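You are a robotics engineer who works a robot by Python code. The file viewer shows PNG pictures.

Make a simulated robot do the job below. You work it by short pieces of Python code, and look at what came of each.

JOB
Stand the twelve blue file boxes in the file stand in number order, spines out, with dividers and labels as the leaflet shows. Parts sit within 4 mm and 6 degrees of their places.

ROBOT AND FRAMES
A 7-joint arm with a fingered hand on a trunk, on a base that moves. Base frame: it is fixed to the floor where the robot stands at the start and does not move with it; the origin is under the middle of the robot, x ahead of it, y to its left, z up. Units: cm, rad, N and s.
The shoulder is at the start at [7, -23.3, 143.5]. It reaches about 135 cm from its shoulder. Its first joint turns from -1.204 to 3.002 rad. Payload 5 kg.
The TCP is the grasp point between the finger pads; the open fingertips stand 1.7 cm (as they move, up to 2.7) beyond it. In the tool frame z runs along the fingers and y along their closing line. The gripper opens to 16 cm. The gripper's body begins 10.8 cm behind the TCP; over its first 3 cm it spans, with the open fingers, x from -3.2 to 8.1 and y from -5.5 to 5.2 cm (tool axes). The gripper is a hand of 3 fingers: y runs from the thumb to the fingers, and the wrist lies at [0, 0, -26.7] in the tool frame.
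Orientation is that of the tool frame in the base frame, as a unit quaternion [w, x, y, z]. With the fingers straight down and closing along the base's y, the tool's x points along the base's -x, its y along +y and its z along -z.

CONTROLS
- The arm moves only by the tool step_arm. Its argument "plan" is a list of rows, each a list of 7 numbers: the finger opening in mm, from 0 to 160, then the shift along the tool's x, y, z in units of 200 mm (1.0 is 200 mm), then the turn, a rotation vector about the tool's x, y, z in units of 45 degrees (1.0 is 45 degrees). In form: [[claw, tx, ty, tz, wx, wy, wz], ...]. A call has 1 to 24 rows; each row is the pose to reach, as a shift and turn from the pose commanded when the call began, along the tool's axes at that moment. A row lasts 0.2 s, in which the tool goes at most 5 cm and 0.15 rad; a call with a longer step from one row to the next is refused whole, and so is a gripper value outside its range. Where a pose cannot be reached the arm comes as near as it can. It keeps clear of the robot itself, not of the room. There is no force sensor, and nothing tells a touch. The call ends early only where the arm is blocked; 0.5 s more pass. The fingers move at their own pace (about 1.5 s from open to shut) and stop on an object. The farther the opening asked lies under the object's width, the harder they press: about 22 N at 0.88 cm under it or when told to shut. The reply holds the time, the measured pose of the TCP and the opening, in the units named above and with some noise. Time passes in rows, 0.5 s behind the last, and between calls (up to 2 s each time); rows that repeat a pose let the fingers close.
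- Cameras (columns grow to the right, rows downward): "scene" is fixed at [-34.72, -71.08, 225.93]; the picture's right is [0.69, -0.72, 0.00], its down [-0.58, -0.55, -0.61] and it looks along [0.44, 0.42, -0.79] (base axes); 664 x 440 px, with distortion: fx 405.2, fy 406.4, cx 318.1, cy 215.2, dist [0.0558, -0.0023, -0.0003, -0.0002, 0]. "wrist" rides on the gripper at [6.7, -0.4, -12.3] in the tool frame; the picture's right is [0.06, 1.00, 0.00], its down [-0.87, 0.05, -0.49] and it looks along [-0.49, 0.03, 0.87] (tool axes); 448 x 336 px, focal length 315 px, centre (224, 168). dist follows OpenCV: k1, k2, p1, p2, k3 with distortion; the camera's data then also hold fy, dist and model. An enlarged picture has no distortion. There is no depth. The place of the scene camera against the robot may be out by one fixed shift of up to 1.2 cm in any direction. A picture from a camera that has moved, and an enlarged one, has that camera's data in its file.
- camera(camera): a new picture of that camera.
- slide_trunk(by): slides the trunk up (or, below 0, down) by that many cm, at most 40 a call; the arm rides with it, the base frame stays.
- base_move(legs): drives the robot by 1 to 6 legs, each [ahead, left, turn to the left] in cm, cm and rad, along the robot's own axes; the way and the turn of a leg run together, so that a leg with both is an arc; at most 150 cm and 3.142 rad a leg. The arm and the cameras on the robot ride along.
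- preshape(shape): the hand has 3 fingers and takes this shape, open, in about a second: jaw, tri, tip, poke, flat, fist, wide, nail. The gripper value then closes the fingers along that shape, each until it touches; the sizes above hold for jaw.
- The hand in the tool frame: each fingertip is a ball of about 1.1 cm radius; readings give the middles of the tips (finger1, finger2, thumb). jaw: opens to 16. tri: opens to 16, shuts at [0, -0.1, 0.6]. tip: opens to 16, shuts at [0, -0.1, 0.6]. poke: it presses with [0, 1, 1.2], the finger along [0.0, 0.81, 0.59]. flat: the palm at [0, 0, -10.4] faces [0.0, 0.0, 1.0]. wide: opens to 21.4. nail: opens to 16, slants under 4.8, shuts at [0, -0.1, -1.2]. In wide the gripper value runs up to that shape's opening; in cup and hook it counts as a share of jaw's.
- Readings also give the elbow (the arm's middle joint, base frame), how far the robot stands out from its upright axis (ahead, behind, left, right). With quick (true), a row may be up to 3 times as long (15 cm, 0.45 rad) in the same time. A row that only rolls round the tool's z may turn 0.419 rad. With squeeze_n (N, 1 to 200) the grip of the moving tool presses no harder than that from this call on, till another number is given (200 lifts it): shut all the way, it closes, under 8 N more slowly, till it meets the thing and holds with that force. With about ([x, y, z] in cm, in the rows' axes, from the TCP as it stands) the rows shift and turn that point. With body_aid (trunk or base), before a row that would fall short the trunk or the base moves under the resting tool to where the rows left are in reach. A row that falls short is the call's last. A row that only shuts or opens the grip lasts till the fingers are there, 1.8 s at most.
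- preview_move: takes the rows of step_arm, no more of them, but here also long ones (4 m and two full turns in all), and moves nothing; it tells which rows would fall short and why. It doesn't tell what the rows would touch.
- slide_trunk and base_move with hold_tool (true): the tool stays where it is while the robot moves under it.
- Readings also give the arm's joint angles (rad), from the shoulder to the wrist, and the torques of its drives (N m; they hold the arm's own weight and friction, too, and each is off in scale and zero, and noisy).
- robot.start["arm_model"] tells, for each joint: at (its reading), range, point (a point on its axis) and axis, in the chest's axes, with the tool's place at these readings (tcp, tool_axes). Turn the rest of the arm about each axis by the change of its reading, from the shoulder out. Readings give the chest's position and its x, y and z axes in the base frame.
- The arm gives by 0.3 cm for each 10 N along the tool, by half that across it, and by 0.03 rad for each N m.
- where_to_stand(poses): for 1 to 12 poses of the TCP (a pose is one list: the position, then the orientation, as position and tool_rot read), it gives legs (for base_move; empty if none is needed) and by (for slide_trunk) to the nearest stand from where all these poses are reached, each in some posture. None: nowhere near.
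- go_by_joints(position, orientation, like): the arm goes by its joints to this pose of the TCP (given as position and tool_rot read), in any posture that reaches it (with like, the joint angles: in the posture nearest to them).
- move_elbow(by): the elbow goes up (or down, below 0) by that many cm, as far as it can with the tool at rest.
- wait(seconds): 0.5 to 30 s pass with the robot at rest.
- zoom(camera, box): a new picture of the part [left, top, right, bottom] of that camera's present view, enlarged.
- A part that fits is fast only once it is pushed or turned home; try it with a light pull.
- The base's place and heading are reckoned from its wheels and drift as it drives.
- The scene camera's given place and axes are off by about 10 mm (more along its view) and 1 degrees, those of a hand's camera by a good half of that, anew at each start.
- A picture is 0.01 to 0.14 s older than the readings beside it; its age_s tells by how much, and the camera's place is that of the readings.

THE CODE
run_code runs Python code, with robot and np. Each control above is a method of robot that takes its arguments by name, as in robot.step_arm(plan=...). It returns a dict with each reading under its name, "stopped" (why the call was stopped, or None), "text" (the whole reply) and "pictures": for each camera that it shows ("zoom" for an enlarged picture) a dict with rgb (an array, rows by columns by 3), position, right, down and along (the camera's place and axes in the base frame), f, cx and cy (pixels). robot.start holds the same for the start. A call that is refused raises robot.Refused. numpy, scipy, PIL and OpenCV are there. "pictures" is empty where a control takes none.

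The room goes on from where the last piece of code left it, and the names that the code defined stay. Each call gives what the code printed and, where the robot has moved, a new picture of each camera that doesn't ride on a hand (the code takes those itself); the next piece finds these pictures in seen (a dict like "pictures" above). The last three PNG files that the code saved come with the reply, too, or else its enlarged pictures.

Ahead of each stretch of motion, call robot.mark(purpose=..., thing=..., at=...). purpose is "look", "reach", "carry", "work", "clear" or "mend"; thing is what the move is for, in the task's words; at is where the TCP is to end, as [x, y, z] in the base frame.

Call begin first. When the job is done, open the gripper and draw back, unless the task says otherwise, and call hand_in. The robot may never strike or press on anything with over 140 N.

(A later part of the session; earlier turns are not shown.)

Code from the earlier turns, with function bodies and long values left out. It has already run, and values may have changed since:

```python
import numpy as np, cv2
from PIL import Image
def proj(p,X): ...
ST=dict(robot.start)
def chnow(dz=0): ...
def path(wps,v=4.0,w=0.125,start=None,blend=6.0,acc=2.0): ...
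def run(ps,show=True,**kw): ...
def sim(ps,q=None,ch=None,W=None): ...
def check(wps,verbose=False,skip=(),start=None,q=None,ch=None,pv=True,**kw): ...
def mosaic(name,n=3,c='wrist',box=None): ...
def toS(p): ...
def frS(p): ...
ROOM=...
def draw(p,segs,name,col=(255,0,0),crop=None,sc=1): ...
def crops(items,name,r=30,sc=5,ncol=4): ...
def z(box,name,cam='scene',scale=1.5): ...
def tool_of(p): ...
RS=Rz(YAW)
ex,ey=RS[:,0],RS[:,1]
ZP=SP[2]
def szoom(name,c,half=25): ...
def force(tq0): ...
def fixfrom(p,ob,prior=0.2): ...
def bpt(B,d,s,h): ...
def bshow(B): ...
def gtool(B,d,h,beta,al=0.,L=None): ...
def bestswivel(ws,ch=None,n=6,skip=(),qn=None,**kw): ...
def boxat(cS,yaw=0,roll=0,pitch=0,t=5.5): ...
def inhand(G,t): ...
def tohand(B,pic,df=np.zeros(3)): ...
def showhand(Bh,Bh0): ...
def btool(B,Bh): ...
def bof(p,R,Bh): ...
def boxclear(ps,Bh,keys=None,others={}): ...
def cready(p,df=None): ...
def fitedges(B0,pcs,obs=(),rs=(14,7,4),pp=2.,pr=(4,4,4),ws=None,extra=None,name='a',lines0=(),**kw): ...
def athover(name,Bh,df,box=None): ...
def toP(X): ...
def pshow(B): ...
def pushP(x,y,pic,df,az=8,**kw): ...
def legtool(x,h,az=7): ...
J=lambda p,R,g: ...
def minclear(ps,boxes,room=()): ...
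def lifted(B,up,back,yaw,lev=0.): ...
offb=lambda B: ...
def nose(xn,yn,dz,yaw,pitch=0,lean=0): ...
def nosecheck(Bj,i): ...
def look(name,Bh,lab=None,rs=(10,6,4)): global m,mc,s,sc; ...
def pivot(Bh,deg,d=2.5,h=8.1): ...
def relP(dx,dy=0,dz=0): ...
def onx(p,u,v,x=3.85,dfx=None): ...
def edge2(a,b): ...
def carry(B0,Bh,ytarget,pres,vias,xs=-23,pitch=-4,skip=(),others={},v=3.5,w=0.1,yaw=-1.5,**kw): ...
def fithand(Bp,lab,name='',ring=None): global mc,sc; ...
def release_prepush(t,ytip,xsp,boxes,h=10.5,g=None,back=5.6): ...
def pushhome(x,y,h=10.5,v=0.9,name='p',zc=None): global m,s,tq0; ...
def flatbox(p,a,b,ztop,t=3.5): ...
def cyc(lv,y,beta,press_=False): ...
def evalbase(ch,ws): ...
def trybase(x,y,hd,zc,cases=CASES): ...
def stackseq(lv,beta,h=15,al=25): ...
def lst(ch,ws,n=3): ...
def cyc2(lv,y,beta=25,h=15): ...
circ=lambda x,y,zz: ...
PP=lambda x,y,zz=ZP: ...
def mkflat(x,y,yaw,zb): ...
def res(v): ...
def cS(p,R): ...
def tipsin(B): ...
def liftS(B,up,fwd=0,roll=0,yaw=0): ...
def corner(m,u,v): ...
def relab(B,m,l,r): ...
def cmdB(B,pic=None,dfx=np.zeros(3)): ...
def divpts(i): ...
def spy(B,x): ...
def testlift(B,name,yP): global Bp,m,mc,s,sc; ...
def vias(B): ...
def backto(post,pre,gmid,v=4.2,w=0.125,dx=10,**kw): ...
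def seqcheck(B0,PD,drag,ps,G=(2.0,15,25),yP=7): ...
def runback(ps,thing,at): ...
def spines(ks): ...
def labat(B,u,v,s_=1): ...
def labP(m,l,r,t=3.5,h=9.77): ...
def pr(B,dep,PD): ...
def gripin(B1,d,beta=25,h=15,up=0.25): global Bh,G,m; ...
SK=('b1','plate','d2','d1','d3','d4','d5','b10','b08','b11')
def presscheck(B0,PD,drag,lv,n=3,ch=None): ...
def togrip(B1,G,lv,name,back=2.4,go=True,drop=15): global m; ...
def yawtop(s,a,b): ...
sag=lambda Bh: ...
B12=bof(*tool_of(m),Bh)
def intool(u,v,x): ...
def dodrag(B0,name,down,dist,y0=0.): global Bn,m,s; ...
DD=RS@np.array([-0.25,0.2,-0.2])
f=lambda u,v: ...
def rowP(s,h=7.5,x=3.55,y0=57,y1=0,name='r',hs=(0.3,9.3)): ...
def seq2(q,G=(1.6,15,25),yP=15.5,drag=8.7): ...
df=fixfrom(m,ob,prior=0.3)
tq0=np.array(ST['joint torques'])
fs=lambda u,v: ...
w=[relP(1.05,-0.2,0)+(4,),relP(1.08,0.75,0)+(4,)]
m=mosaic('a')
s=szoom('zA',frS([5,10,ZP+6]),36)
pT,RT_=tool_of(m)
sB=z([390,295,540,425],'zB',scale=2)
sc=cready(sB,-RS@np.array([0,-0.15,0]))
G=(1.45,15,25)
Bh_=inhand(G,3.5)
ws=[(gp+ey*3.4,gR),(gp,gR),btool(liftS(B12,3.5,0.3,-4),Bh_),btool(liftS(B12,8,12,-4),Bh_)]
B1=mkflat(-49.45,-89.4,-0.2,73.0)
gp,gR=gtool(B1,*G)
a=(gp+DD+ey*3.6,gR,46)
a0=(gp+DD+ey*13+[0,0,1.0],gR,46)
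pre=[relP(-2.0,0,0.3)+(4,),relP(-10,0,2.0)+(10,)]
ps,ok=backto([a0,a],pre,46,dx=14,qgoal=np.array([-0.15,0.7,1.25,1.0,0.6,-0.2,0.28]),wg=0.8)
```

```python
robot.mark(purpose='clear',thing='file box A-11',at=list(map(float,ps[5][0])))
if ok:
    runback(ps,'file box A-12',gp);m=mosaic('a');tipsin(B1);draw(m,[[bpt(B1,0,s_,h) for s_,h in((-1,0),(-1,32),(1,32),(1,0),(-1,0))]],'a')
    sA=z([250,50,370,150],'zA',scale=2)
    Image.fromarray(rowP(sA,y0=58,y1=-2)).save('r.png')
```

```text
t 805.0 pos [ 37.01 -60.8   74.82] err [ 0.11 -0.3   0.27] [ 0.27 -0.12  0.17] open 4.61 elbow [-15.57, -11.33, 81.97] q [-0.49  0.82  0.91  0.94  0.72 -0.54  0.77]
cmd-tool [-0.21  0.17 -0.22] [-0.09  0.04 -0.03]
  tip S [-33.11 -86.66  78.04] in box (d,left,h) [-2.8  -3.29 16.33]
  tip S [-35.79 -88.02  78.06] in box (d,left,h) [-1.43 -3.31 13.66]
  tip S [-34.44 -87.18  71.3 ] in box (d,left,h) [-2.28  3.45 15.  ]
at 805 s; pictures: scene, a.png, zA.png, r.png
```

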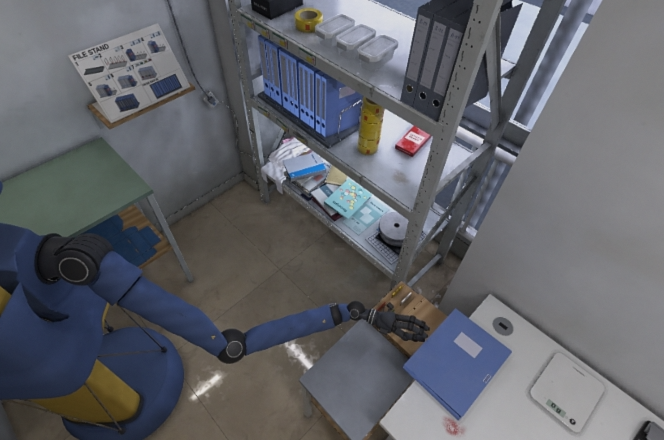

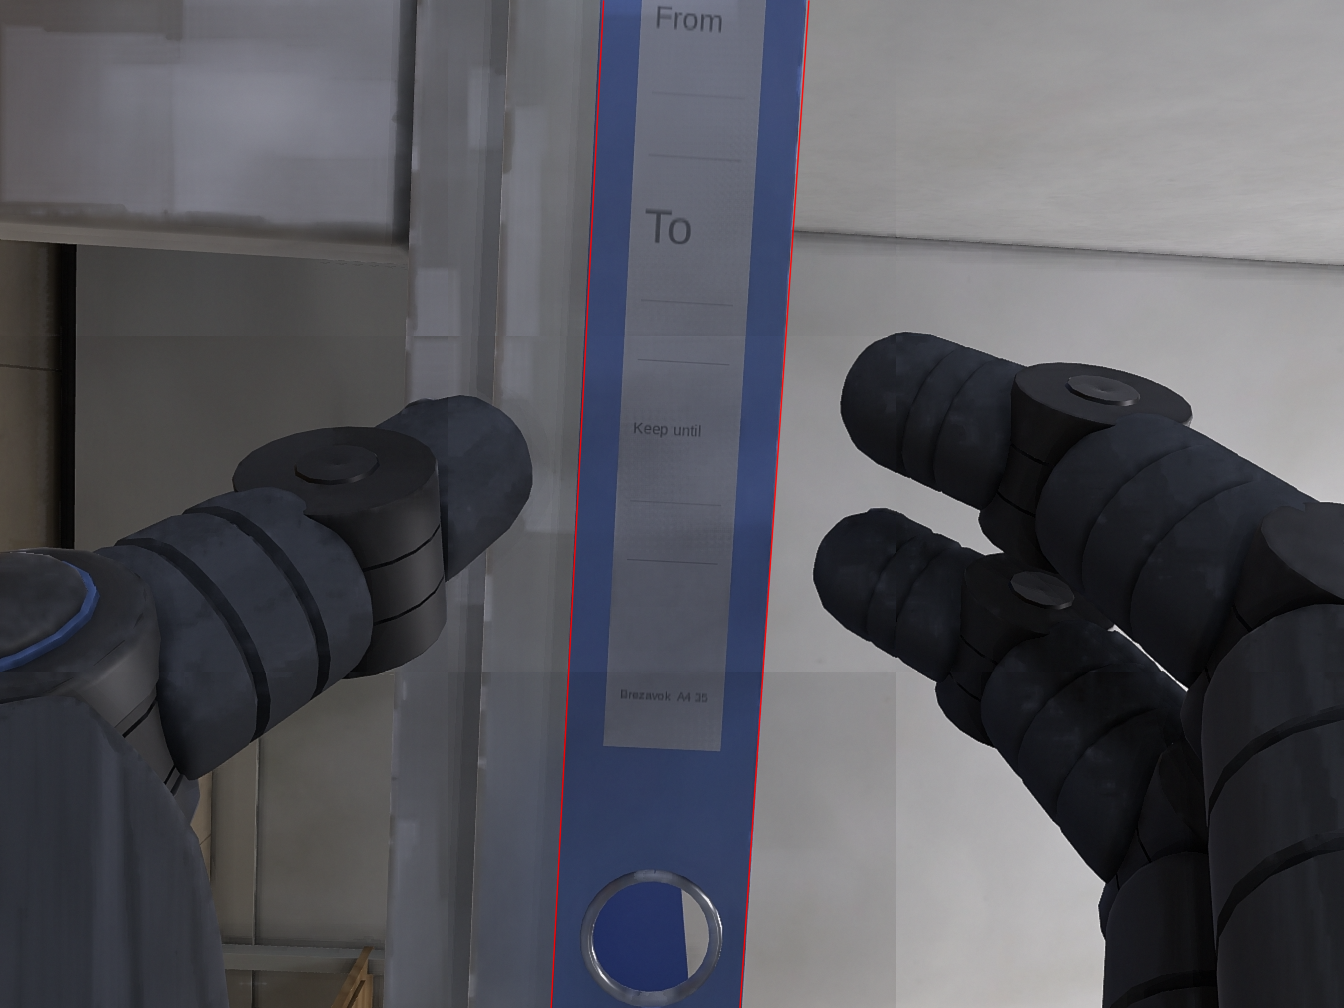

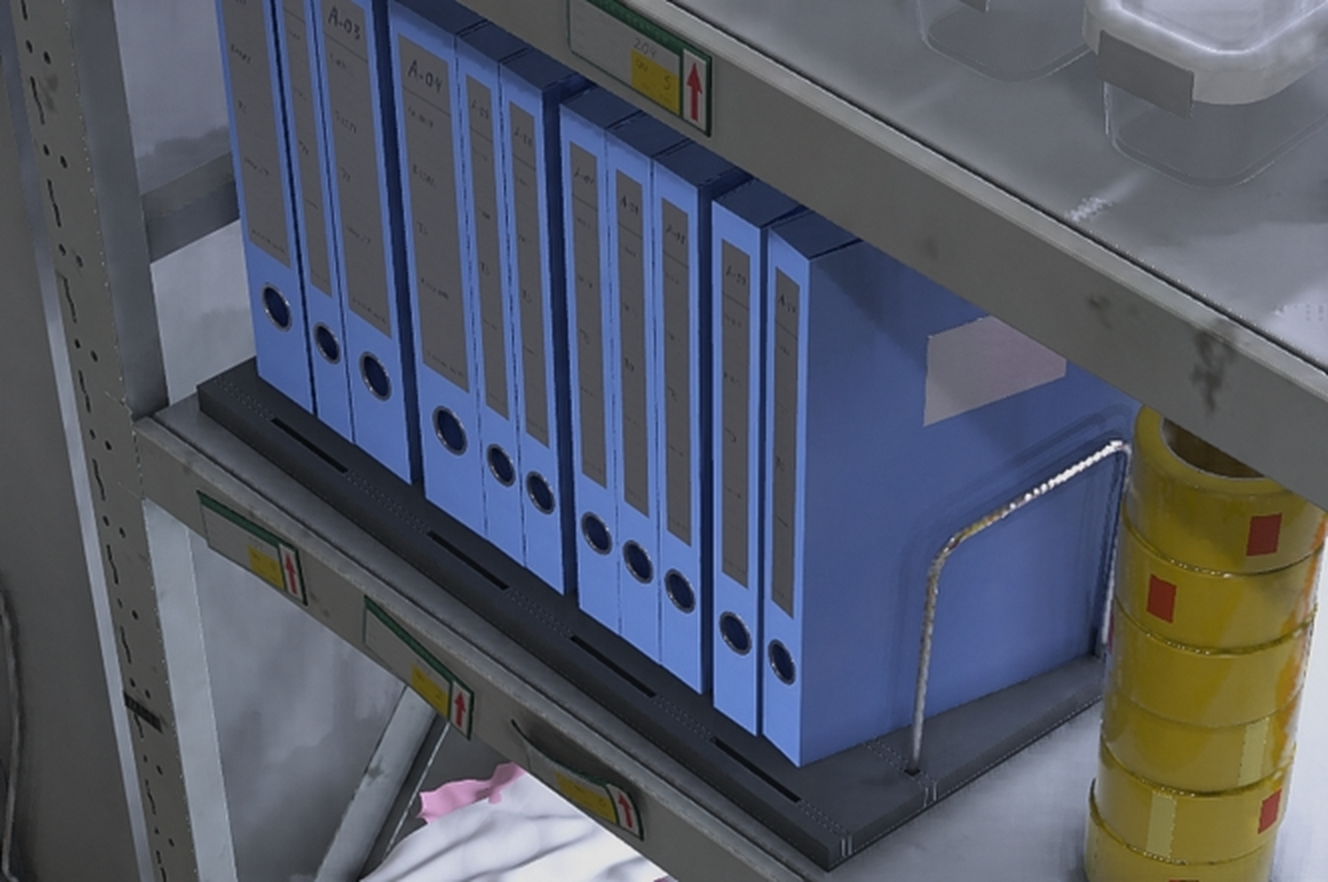

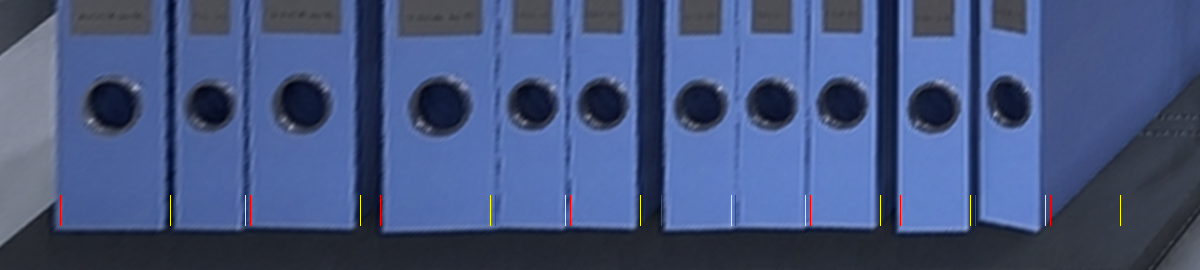

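```python
B1=relab(B1,m,(604,745),(720,751))
robot.mark(purpose='reach',thing='file box A-12',at=list(map(float,gtool(B1,*G)[0])))
gripin(B1,1.35,25,15,up=0.1)
```

```text
res [ 0.  -0.1 -0.   0.1] sd [0.04 0.1  0.01] [0.05 0.05 0.05]
  flat: spine corner (cover) [-49.35 -89.52  76.51] open corner [ -49.43 -113.17   76.51] centre [ -33.39 -101.4    74.76] yaw -0.2 rise d/h -0.0 -0.0
t 807.4 pos [ 36.86 -64.39  74.85] err [ 0.12 -0.25  0.21] [ 0.36 -0.16  0.19] open 3.13 elbow [-14.25, -11.31, 83.4] q [-0.48  0.85  0.94  0.84  0.66 -0.47  0.81]
cmd-tool [-0.27  0.15 -0.17] [-0.08  0.16 -0.14]
  tip S [-32.89 -90.34  77.35] in box (d,left,h) [ 0.76 -2.6  16.46]
  tip S [-35.64 -91.64  77.33] in box (d,left,h) [ 2.07 -2.57 13.71]
  tip S [-34.29 -90.96  72.13] in box (d,left,h) [ 1.39  2.63 15.07]
3.13 [[1.51, 2.54, 0.63], [-1.54, 2.52, 0.65], [-0.03, -2.68, 0.6]]
  in hand: turn about box axes (d,left,up) [-0.12  0.11  0.  ] TCP in box [ 0.83 -0.05 14.83]
at 807 s; pictures: scene, a.png
```

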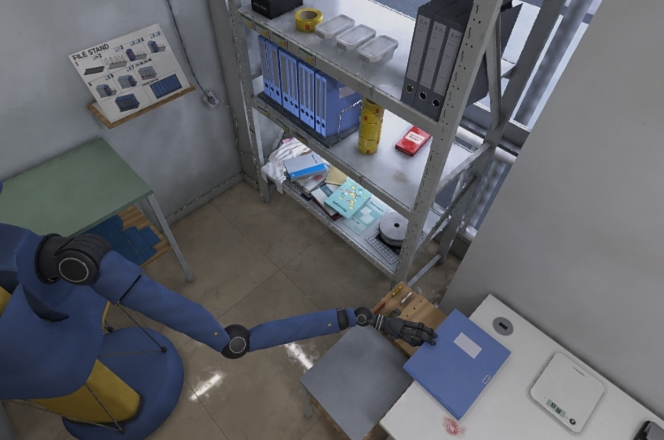

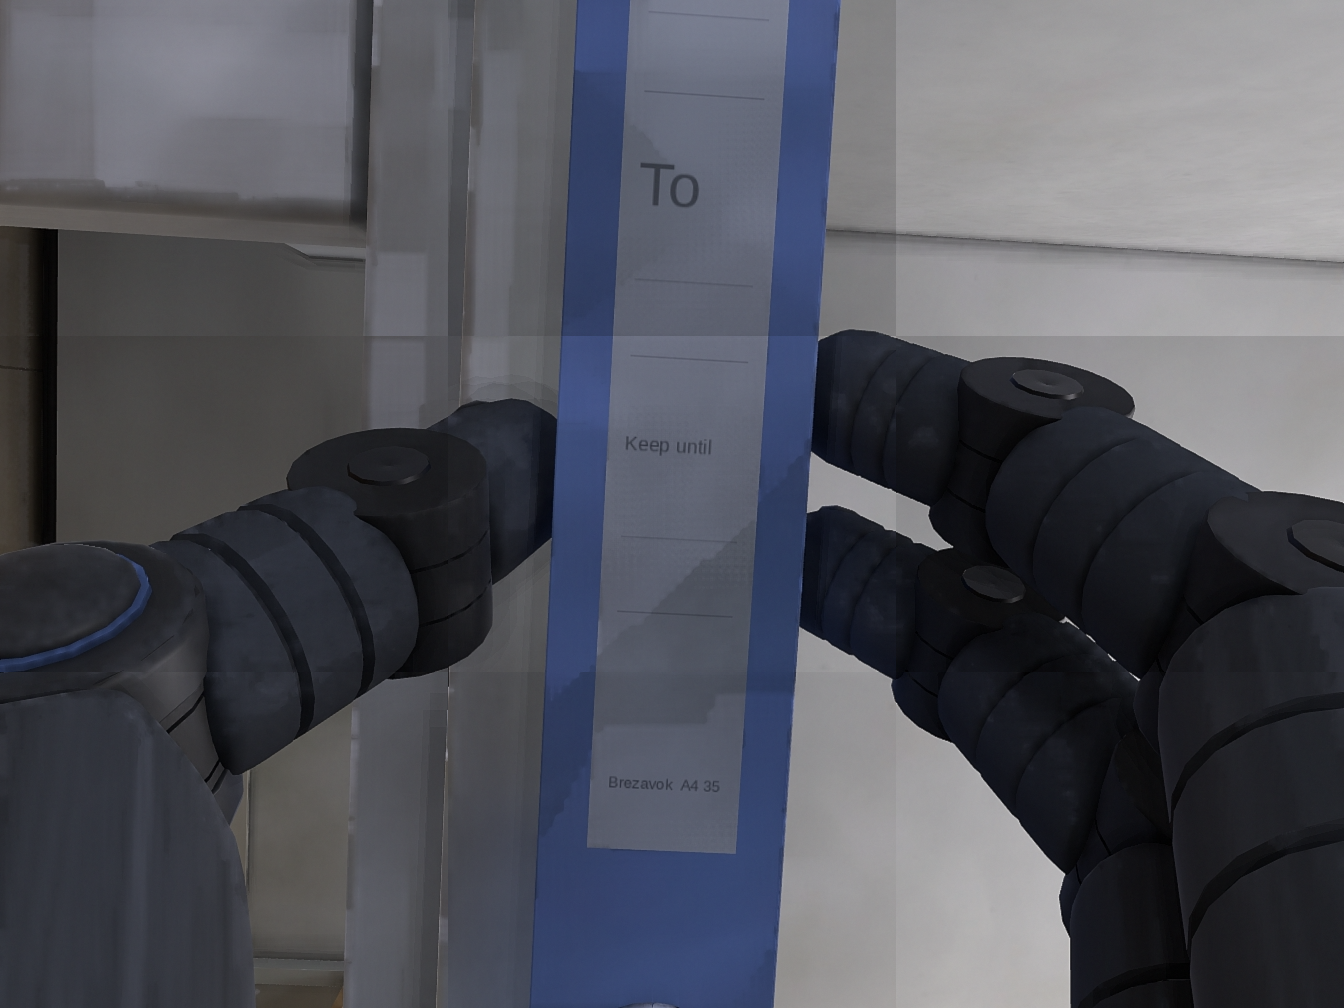

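```python
B1=relab(B1,m,(587,847),(736,854));Bh=tohand(B1,m);showhand(Bh,inhand(G,3.5))
ROOM['b12']=([-50,-114,60],[-17,-96,73]);ROOM['b11']=([3.2,2,92],[27,10,124.2]);ROOM['b10']=([3.3,5,92],[27,13.2,124.2]);ROOM['b08']=([3.6,13,92],[27,26,124.2])
ps,ok=carry(B1,Bh,3.3,[liftS(B1,3.5,0.5,-4),liftS(B1,8.5,9,-4)],[boxat([-33,-50,98],-45,42,t=3.5)],xs=-23.0,pitch=-7.5,yaw=1.5,v=3.6,w=0.1,qgoal=np.array([0.1,0.62,0.22,1.85,0.6,-0.25,1.7]),wg=0.3,skip=('stack','stool','b12'))
Q=np.array([x[0] for x in sim(ps,None,chnow())]);print(Q[:,4].max(),Q[:,3].min());print(boxclear(ps[4:],Bh,keys=('desk','postR','wall','holder','mid','upper','tape','d5')))
```

```text
res [-0.   0.1  0.  -0.1] sd [0.03 0.06 0.01] [0.05 0.05 0.05]
  flat: spine corner (cover) [-49.34 -89.42  76.48] open corner [ -49.42 -113.07   76.48] centre [ -33.38 -101.3    74.73] yaw -0.2 rise d/h 0.0 0.0
  in hand: turn about box axes (d,left,up) [-0.12  0.11  0.  ] TCP in box [ 0.93 -0.08 14.82]
cost 2.3 margin 0.54 self 16.2 clr 2.1 err 0.0 qend [ 0.08  0.6   0.33  1.89  0.57 -0.21  1.76]
  via [-31. -29. 104.] az -24 dn -27 y_z 0.47
rows 31 min self 16.2 margin 0.54 err 0.000 clr 9 holder 14 qend [ 0.08  0.6   0.33  1.89  0.57 -0.21  1.76]
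every row is in reach
[(2.7, 'b11', 28), (2.8, 'b10', 28), (3.1, 'upper', 28), (4.2, 'postR', 13), (4.3, 'mid', 23)]
0.8485397740068088 0.8109295450007632
[(3.1, 'upper', 26), (4.2, 'postR', 11), (4.3, 'mid', 21), (6.9, 'd5', 26), (8.9, 'desk', 0)]
at 807 s; pictures: scene
```

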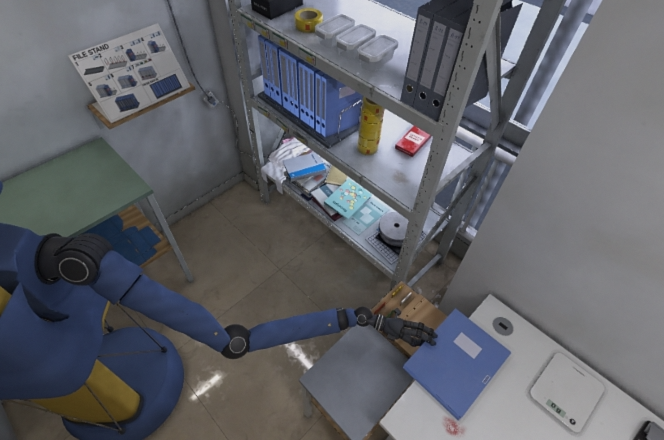

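```python
def tryc(via,**kw):
    ps,ok=carry(B1,Bh,3.3,[liftS(B1,3.5,0.5,-4),liftS(B1,8.5,9,-4)],via,xs=-24.0,pitch=-7.5,yaw=1.5,v=3.6,w=0.1,qgoal=np.array([0.1,0.62,0.22,1.85,0.6,-0.25,1.7]),wg=0.3,skip=('stack','stool','b12'),**kw)
    K=('desk','postR','wall','holder','mid','upper','tape','d5','plate','b11')
    print('sag',boxclear(ps[8:],pivot(Bh,10,1.5,15),keys=K));return ps,ok
ps,ok=tryc([boxat([-34,-46,101],-45,40,t=3.5)],cl=7.5)
```

```text
cost 3.2 margin 0.36 self 13.5 clr 3.1 err 0.0 qend [ 0.05  0.61  0.32  1.91  0.6  -0.22  1.76]
  via [-46. -31. 105.] az -27 dn -36 y_z 0.36
rows 33 min self 13.7 margin 0.36 err 0.000 clr 9 holder 14 qend [ 0.05  0.61  0.32  1.91  0.6  -0.22  1.76]
every row is in reach
[(3.7, 'b11', 30), (3.8, 'b10', 30), (3.8, 'upper', 30), (5.6, 'desk', 0), (5.7, 'plate', 29)]
sag [(3.3, 'mid', 23), (3.6, 'plate', 24), (4.9, 'b11', 24), (6.3, 'upper', 24), (9.4, 'desk', 0)]
at 807 s; pictures: scene
```

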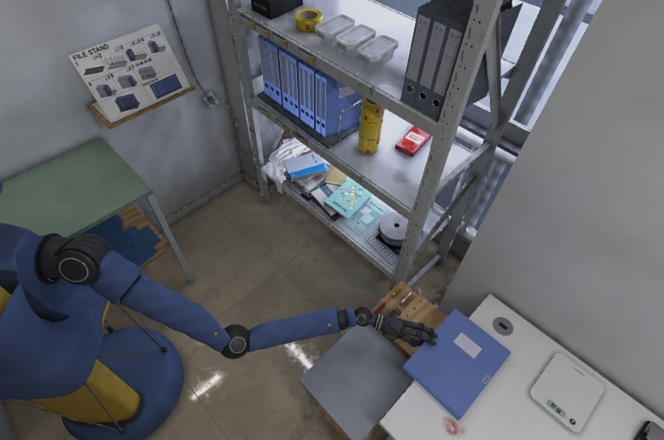

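```python
robot.mark(purpose='carry',thing='file box A-12',at=list(map(float,ps[-1][0])))
if ok:
    run(ps);Bh0=Bh;Bh=pivot(Bh,8.5,1.5,15);df=RS@np.array([-0.2,-0.4,0.16])
    m,s,Bp=athover('a',Bh,df);pshow(Bp)
```

```text
t 815.5 pos [ 54.54  28.62 109.5 ] err [-0.08 -0.34  0.11] [-0.41 -0.02 -0.08] open 3.07 elbow [-6.41, 9.11, 70.25] q [ 0.04  0.62  0.33  1.94  0.6  -0.23  1.76]
  upright: spine foot [-26.54   3.31  95.06] back foot [-2.9   3.26 94.59] yaw -0.12 nose-down 1.15 lean-left 0.37
  plate frame: spine foot [-26.56   2.41  95.06] back foot [-2.92  3.01 94.59] yaw 1.45 nose-down 1.15 lean-left 0.37
at 816 s; pictures: scene, a.png, zA.png
```

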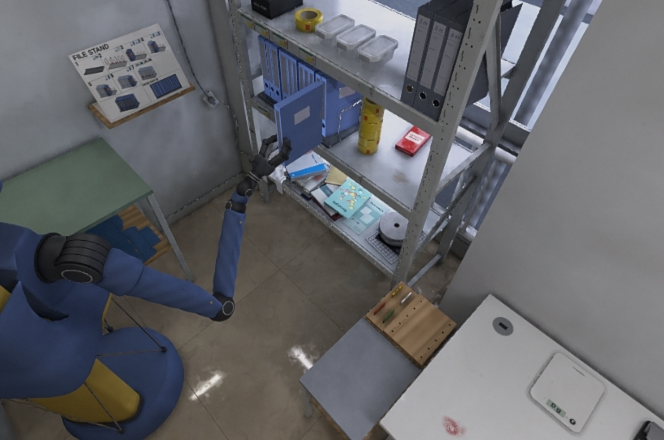

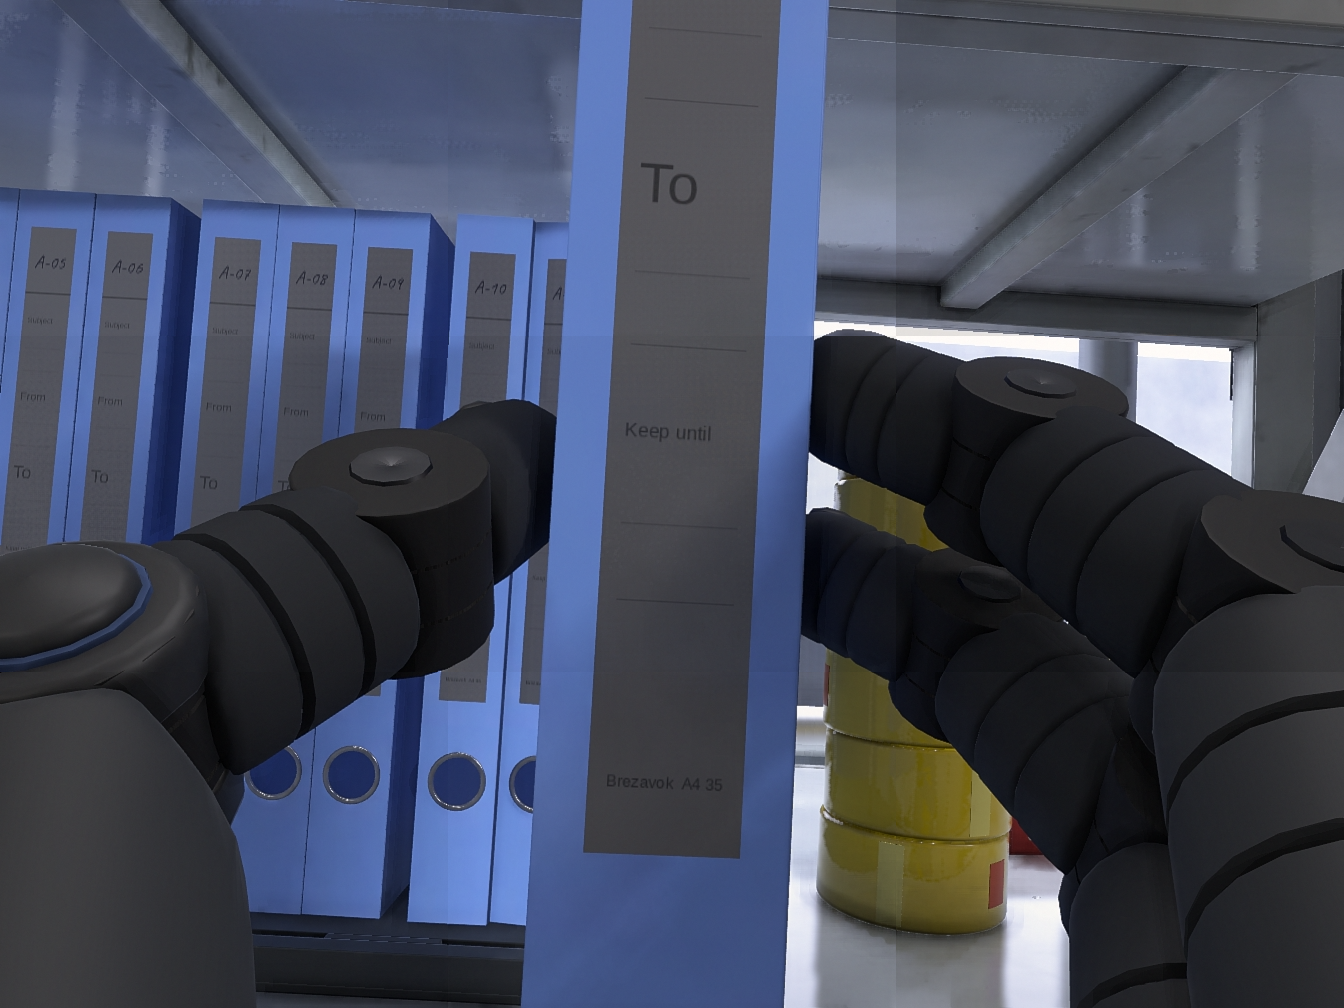

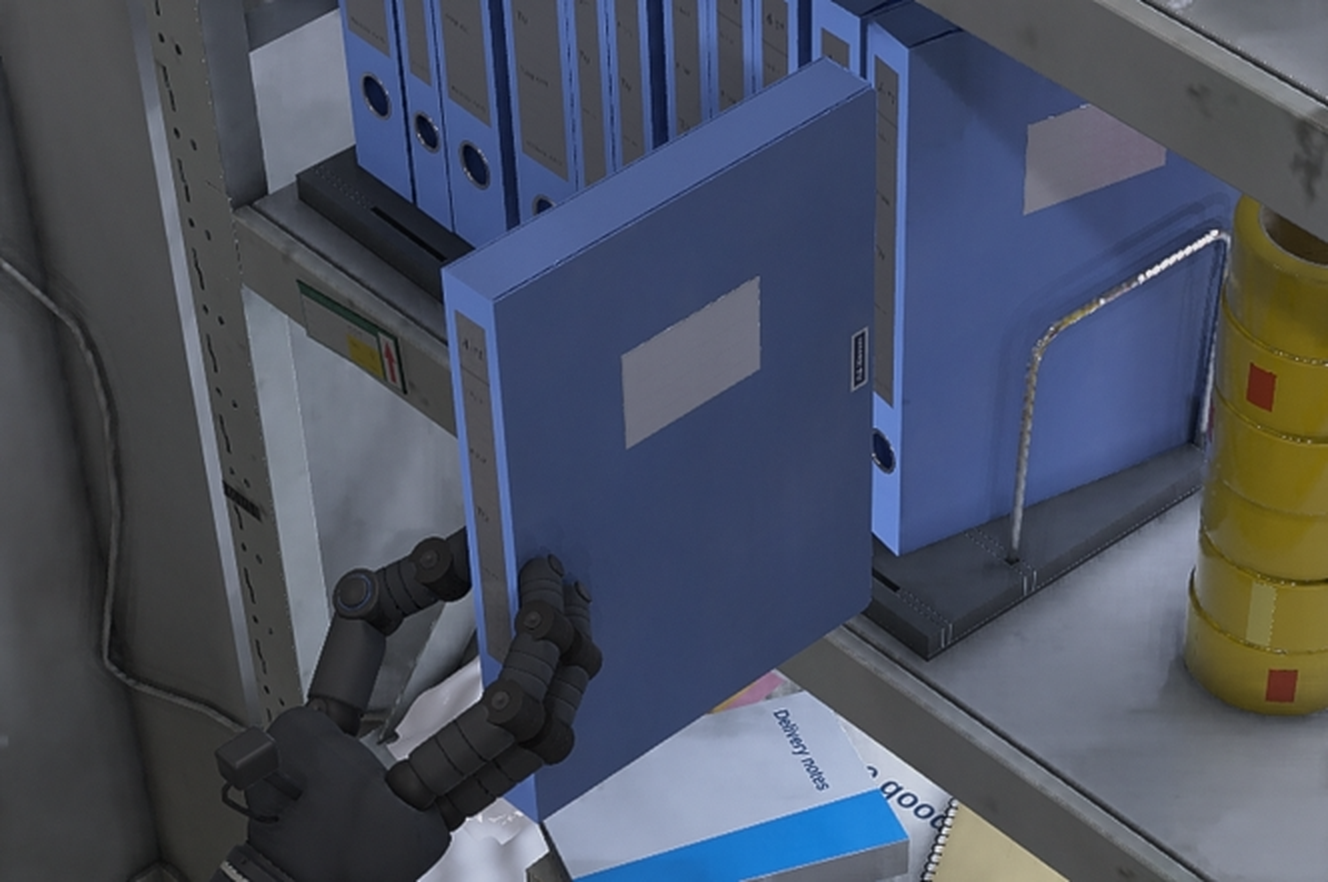

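```python
mg=dict(m,rgb=np.clip((m['rgb']/255.)**0.6*330,0,255).astype(np.uint8))
pts=[PP(1.5,15.925,ZP),PP(1.5,11.075,ZP),PP(3.58,14.12,ZP),PP(3.45,13.03,ZP),PP(3.58,14.12,ZP+32),PP(3.55,24.78,ZP+32),PP(3.58,26.25,ZP+32),PP(3.45,13.03,ZP+32)]
mc=cready(m,df);uv=proj(mc,pts);print(uv)
crops([(mg,*x) for x in uv],'c',r=22,sc=6)
```

```text
[[322.13 935.38]
 [437.44 941.67]
 [379.58 918.6 ]
 [403.42 921.09]
 [432.12 210.77]
 [199.48 195.58]
 [167.65 193.76]
 [455.2  211.28]]
at 816 s; pictures: c.png
```

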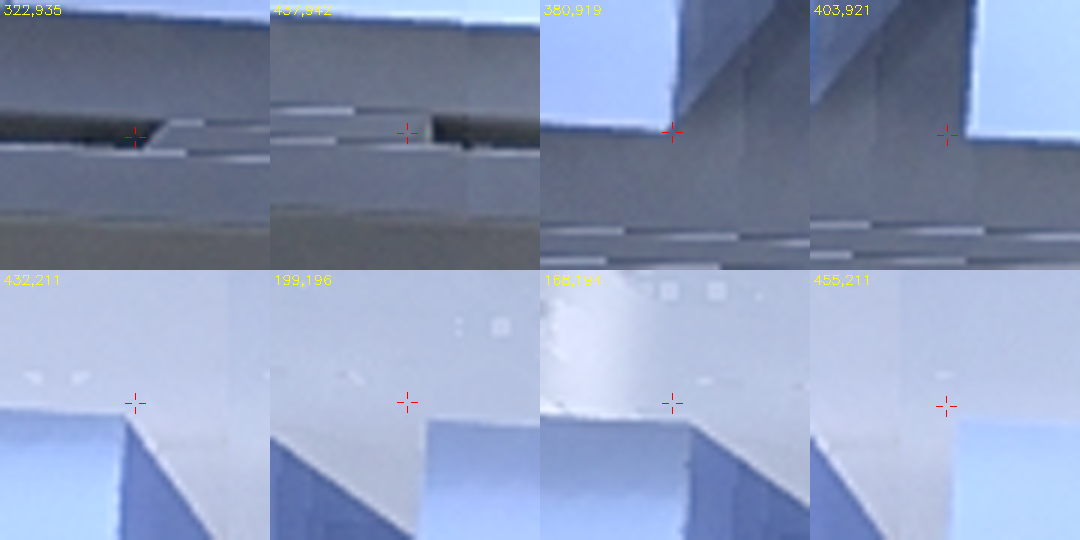

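```python
ob=[(pts[0],325.5,935.2),(pts[1],440,941.5),(pts[2],379.8,918.6),(pts[3],406.5,921.8),(pts[4],430.7,213),(pts[5],202.5,198.8),(pts[6],170.5,197),(pts[7],456.5,214)]
df=fixfrom(m,ob,prior=0.4)
pT,RT_=tool_of(m);Bp=bof(pT+df,RT_,Bh)
Bj=fithand(Bp,(corner(m,584,851),corner(m,740,858)),name='ab');nosecheck(Bj,1)
Bh=tohand(Bj,m,df);showhand(Bh,Bh0)
```

```text
fix [-0.38 -0.36  0.23] [-1.2  0.2 -0.9  0.1  1.6  0.1 -1.4 -0.7  2.9  0.6 -0.6 -0.3 -0.3 -0.3  0.1  0.2]
edges 18 within 2px 18 pts [-0.7 -0.   0.3  0. ] sd [0.28 0.04 0.04] [0.16 1.08 1.69]
  upright: spine foot [-26.61   3.38  95.14] back foot [-2.96  3.4  95.08] yaw 0.04 nose-down 0.13 lean-left 0.39
edges 85 within 2px 84 pts [] sd [0.13 0.16 0.17] [0.19 0.21 0.2 ]
  upright: spine foot [-26.46   3.3   95.07] back foot [-2.81  3.47 95.12] yaw 0.40 nose-down -0.12 lean-left -0.34
edges 108 within 2px 91 pts [0.5 0.1 0.1 0.3] sd [0.07 0.04 0.03] [0.16 0.21 0.17]
  upright: spine foot [-26.39   3.41  95.06] back foot [-2.74  3.5  94.97] yaw 0.23 nose-down 0.21 lean-left 0.09
  plate frame: spine foot [-26.4    2.52  95.06] back foot [-2.77  3.26 94.97] yaw 1.80 nose-down 0.21 lean-left 0.09
  right nose corner [array([-2.71,  1.51, 94.97]), array([ -2.66,   1.54, 109.97])] left [array([-2.82,  5.01, 94.97]), array([ -2.71,   5.06, 126.97])]
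  in hand: turn about box axes (d,left,up) [0.3  7.56 0.32] TCP in box [ 0.87 -0.08 14.79]
at 816 s; pictures: a.png, b.png
```

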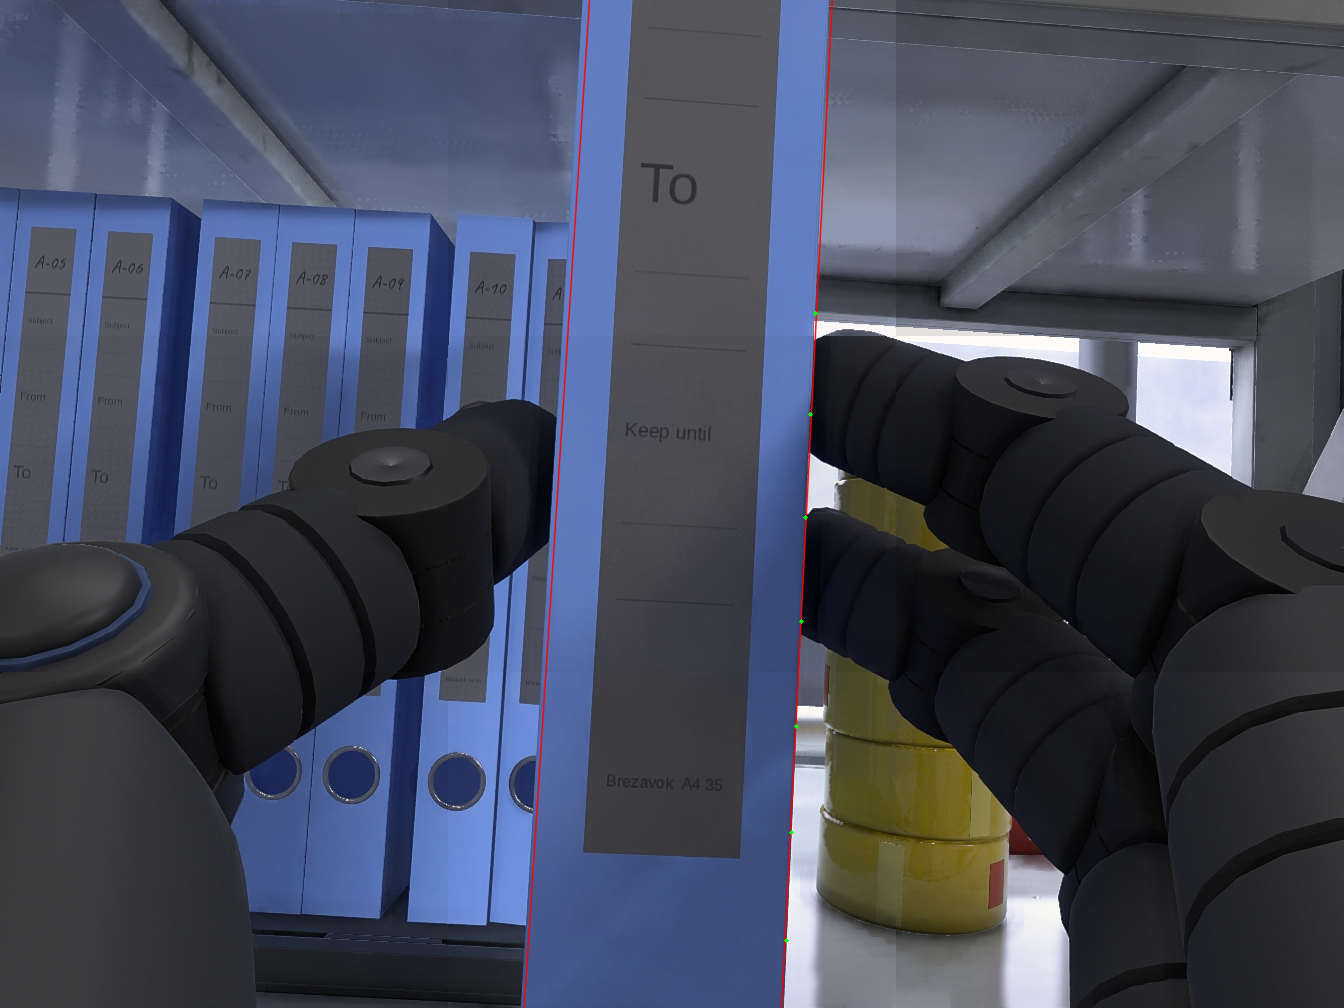

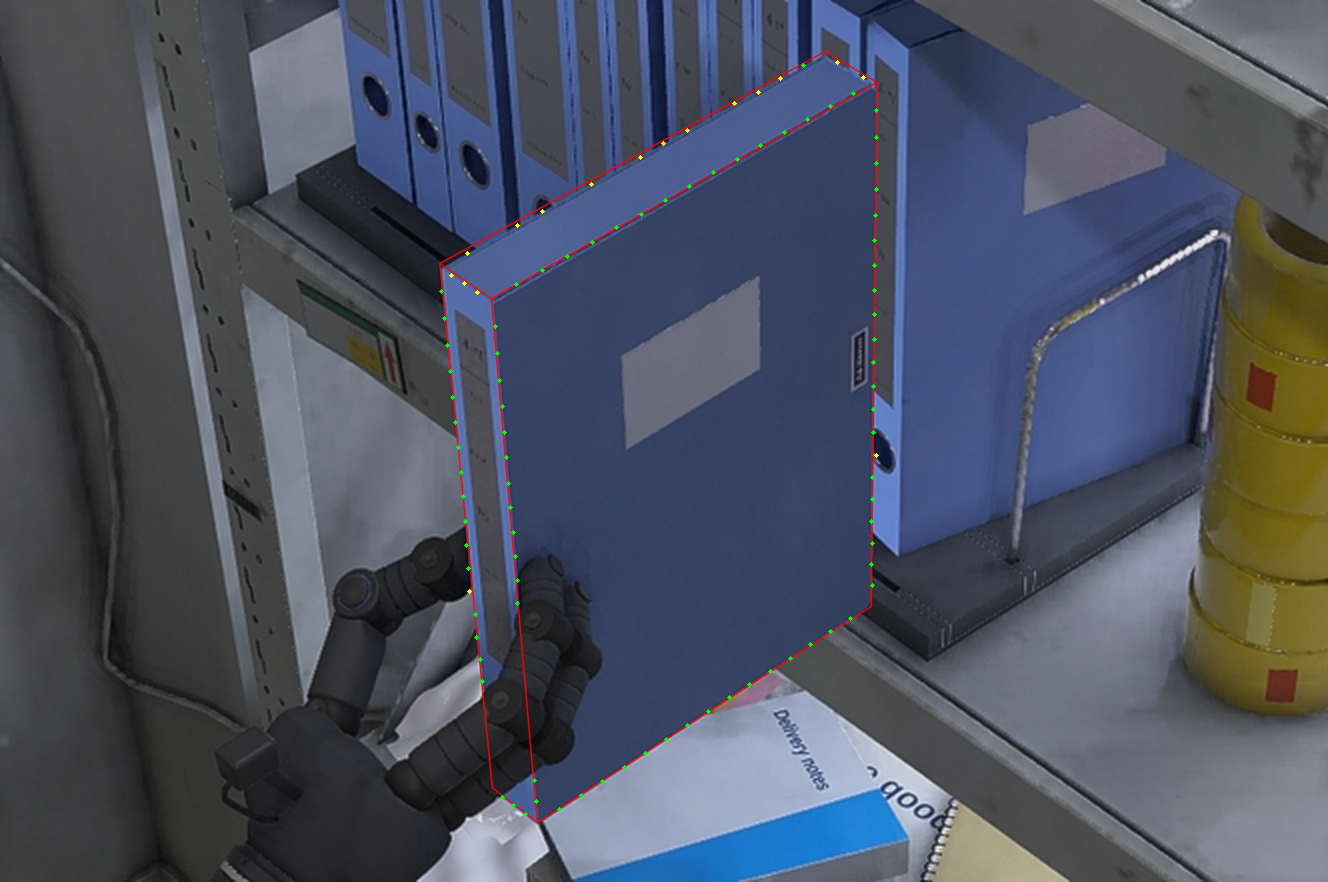

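```python
tq0=np.array(ST['joint torques'])
w=[nose(2.0,3.3,1.0,1.8,-0.3)+(0,),nose(4.8,3.45,0.8,2.2,-0.3)+(0,),nose(6.7,4.3,0.7,4.0,-0.3)+(0,)]
ps,qe,ok=check(w,v=1.2,w=0.04,blend=0.5,skip=SK)
robot.mark(purpose='carry',thing='file box A-12',at=list(map(float,w[-1][0])))
if ok:
    run(ps);print(force(tq0));Bj=look('a',Bh);s2=szoom('zB',PP(8,3,ZP+7),16)
```

```text
rows 11 min self 16.5 margin 0.60 err 0.000 clr 24 mid 14 qend [ 0.16  0.66  0.29  1.67  0.52 -0.09  1.89]
every row is in reach
t 818.1 pos [ 63.96  27.82 106.94] err [ 0.   -0.21 -0.08] [-0.04  0.15 -0.04] open 3.08 elbow [-1.55, 10.66, 72.4] q [ 0.15  0.66  0.3   1.7   0.52 -0.1   1.88]
[5.85 2.24 4.07]
  upright: spine foot [-16.79   3.57  92.51] back foot [ 6.84  4.53 92.65] yaw 2.34 nose-down -0.34 lean-left -0.39
edges 107 within 2px 92 pts [] sd [0.07 0.04 0.07] [0.15 0.2  0.18]
  upright: spine foot [-16.8    3.58  92.21] back foot [ 6.85  3.74 92.26] yaw 0.37 nose-down -0.11 lean-left -0.18
  plate frame: spine foot [-16.82   2.96  92.21] back foot [ 6.81  3.76 92.26] yaw 1.94 nose-down -0.11 lean-left -0.18
  right nose corner [array([ 6.87,  2.01, 92.25]), array([  6.85,   1.96, 107.25])] left [array([ 6.75,  5.51, 92.26]), array([  6.7 ,   5.4 , 124.26])]
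  in hand: turn about box axes (d,left,up) [-0.22  0.22 -1.97] TCP in box [ 0.83 -0.12 15.09]
at 818 s; pictures: scene, a.png, zA.png, zB.png
```

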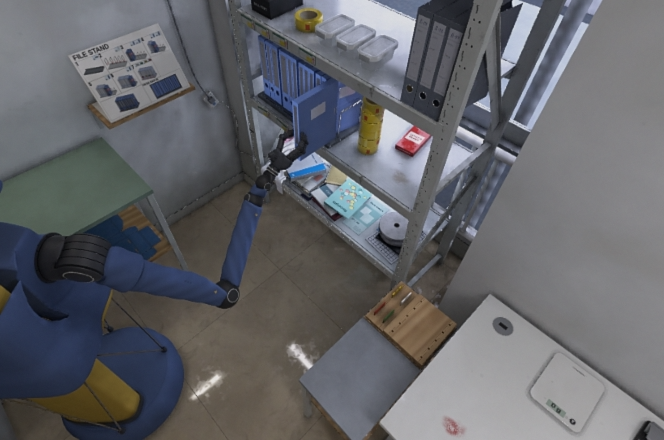

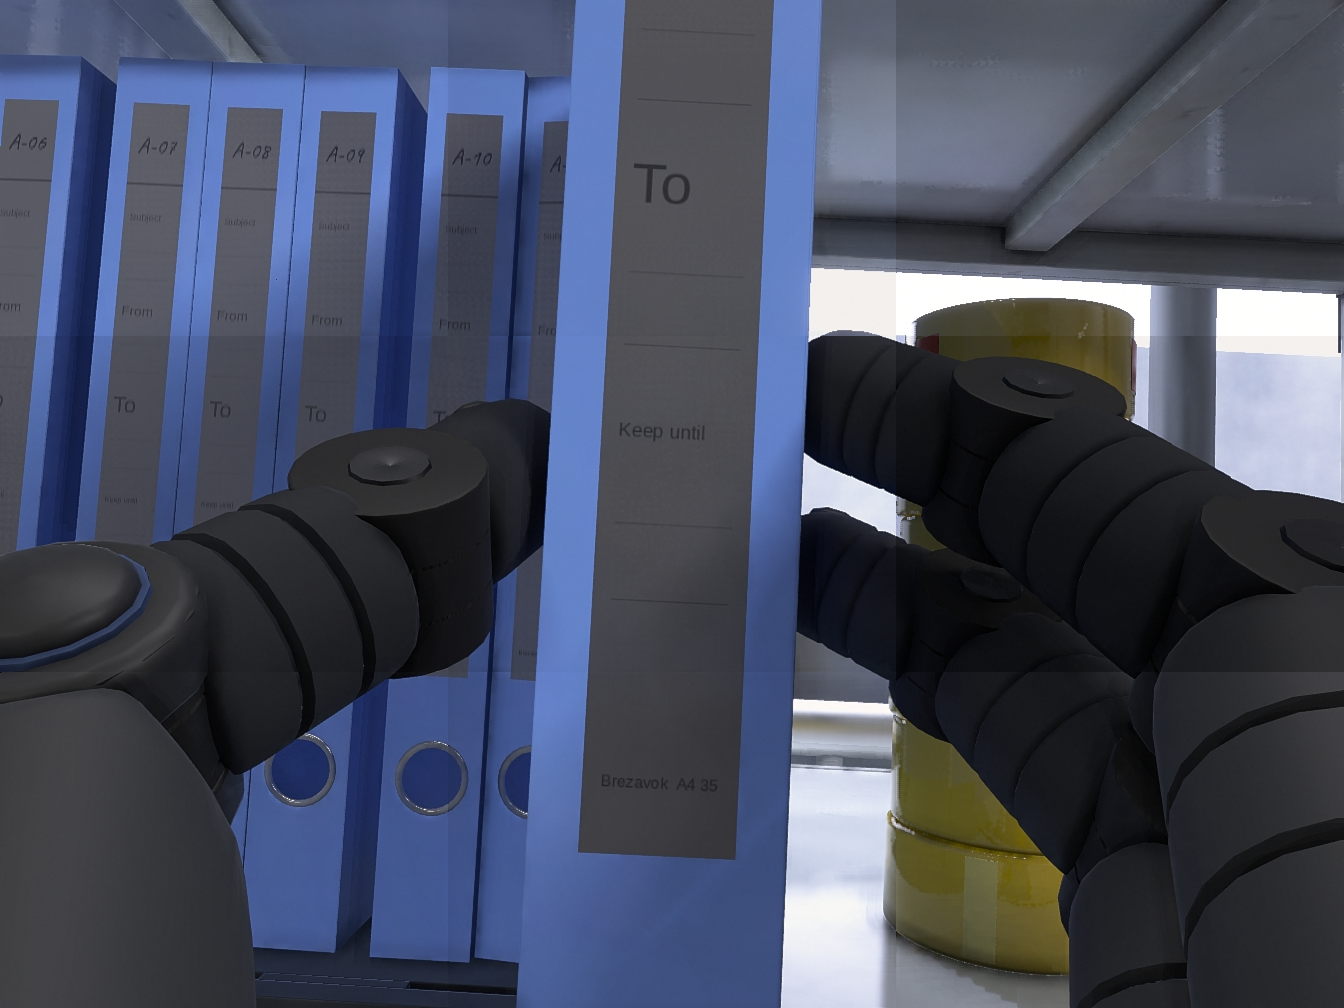

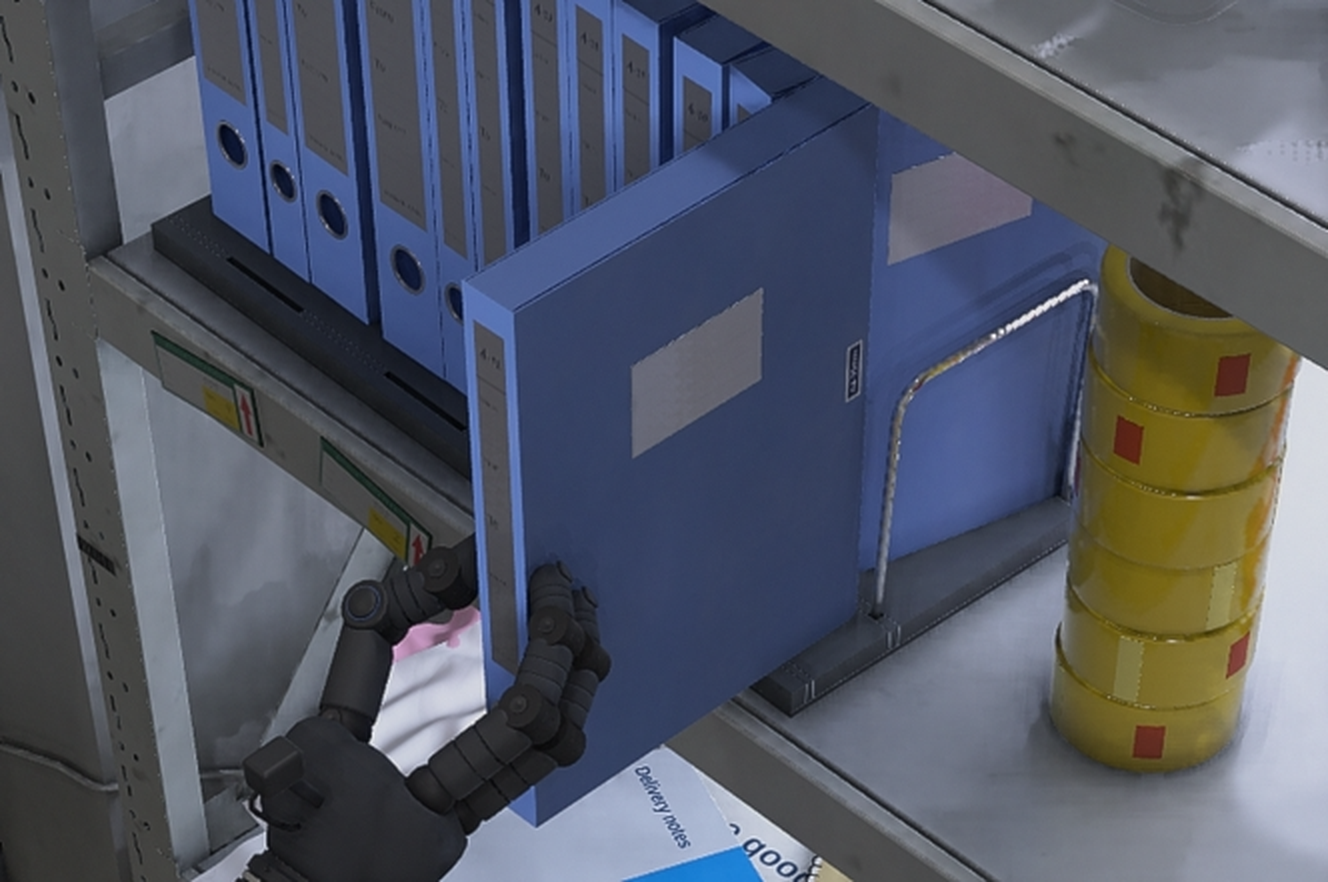

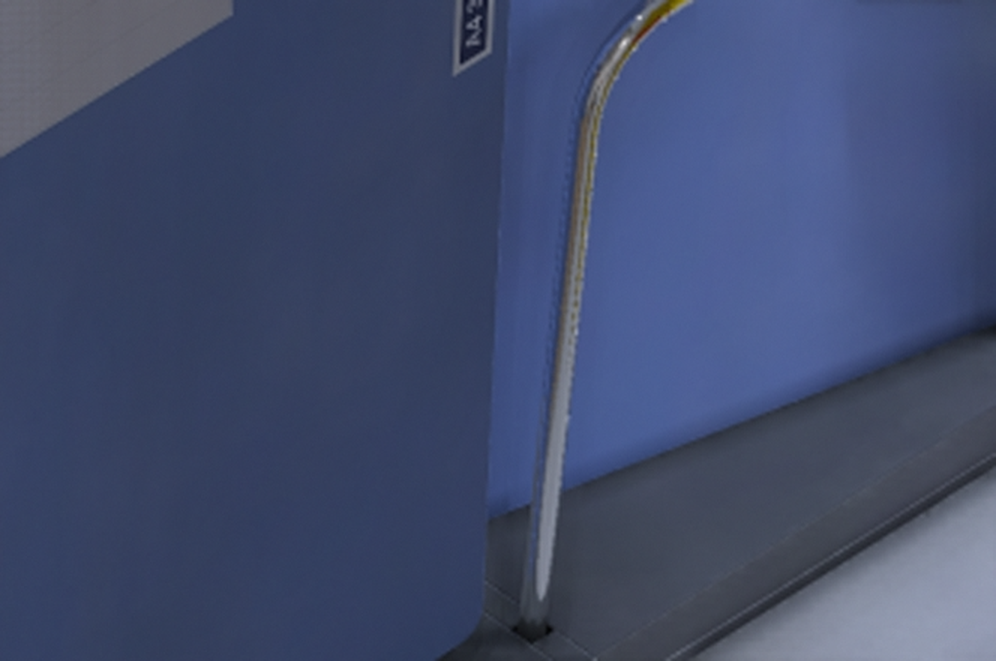

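```python
w=[nose(6.9,5.3,0.7,5.6,-0.3)+(0,)]
ps,qe,ok=check(w,v=0.5,w=0.015,blend=0.5,skip=SK)
if ok:
    run(ps);print(force(tq0));Bj=look('a',Bh);s2=szoom('zB',PP(8,3,ZP+7),16)
```

```text
rows 5 min self 17.2 margin 0.84 err 0.000 clr 24 mid 14 qend [ 0.14  0.67  0.3   1.67  0.49 -0.08  1.92]
every row is in reach
t 819.1 pos [ 64.13  28.09 107.11] err [-0.02 -0.1  -0.07] [-0.02 -0.1  -0.22] open 3.08 elbow [-1.57, 9.97, 72.91] q [ 0.14  0.68  0.3   1.69  0.51 -0.09  1.91]
[3.97 2.43 3.68]
  upright: spine foot [-16.68   3.58  92.64] back foot [ 6.91  5.22 92.88] yaw 3.98 nose-down -0.57 lean-left 0.06
edges 69 within 2px 51 pts [] sd [0.12 0.05 0.11] [0.17 0.36 0.41]
  upright: spine foot [-16.85   3.7   92.16] back foot [ 6.74  5.27 92.02] yaw 3.80 nose-down 0.32 lean-left 0.05
  plate frame: spine foot [-16.88   3.07  92.16] back foot [ 6.66  5.29 92.02] yaw 5.37 nose-down 0.32 lean-left 0.05
  right nose corner [array([ 6.83,  3.55, 92.03]), array([  6.91,   3.57, 107.03])] left [array([ 6.5 ,  7.03, 92.02]), array([  6.67,   7.07, 124.02])]
  in hand: turn about box axes (d,left,up) [ 0.01  0.89 -0.18] TCP in box [ 0.8  -0.21 15.29]
at 819 s; pictures: scene, a.png, zA.png, zB.png
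```

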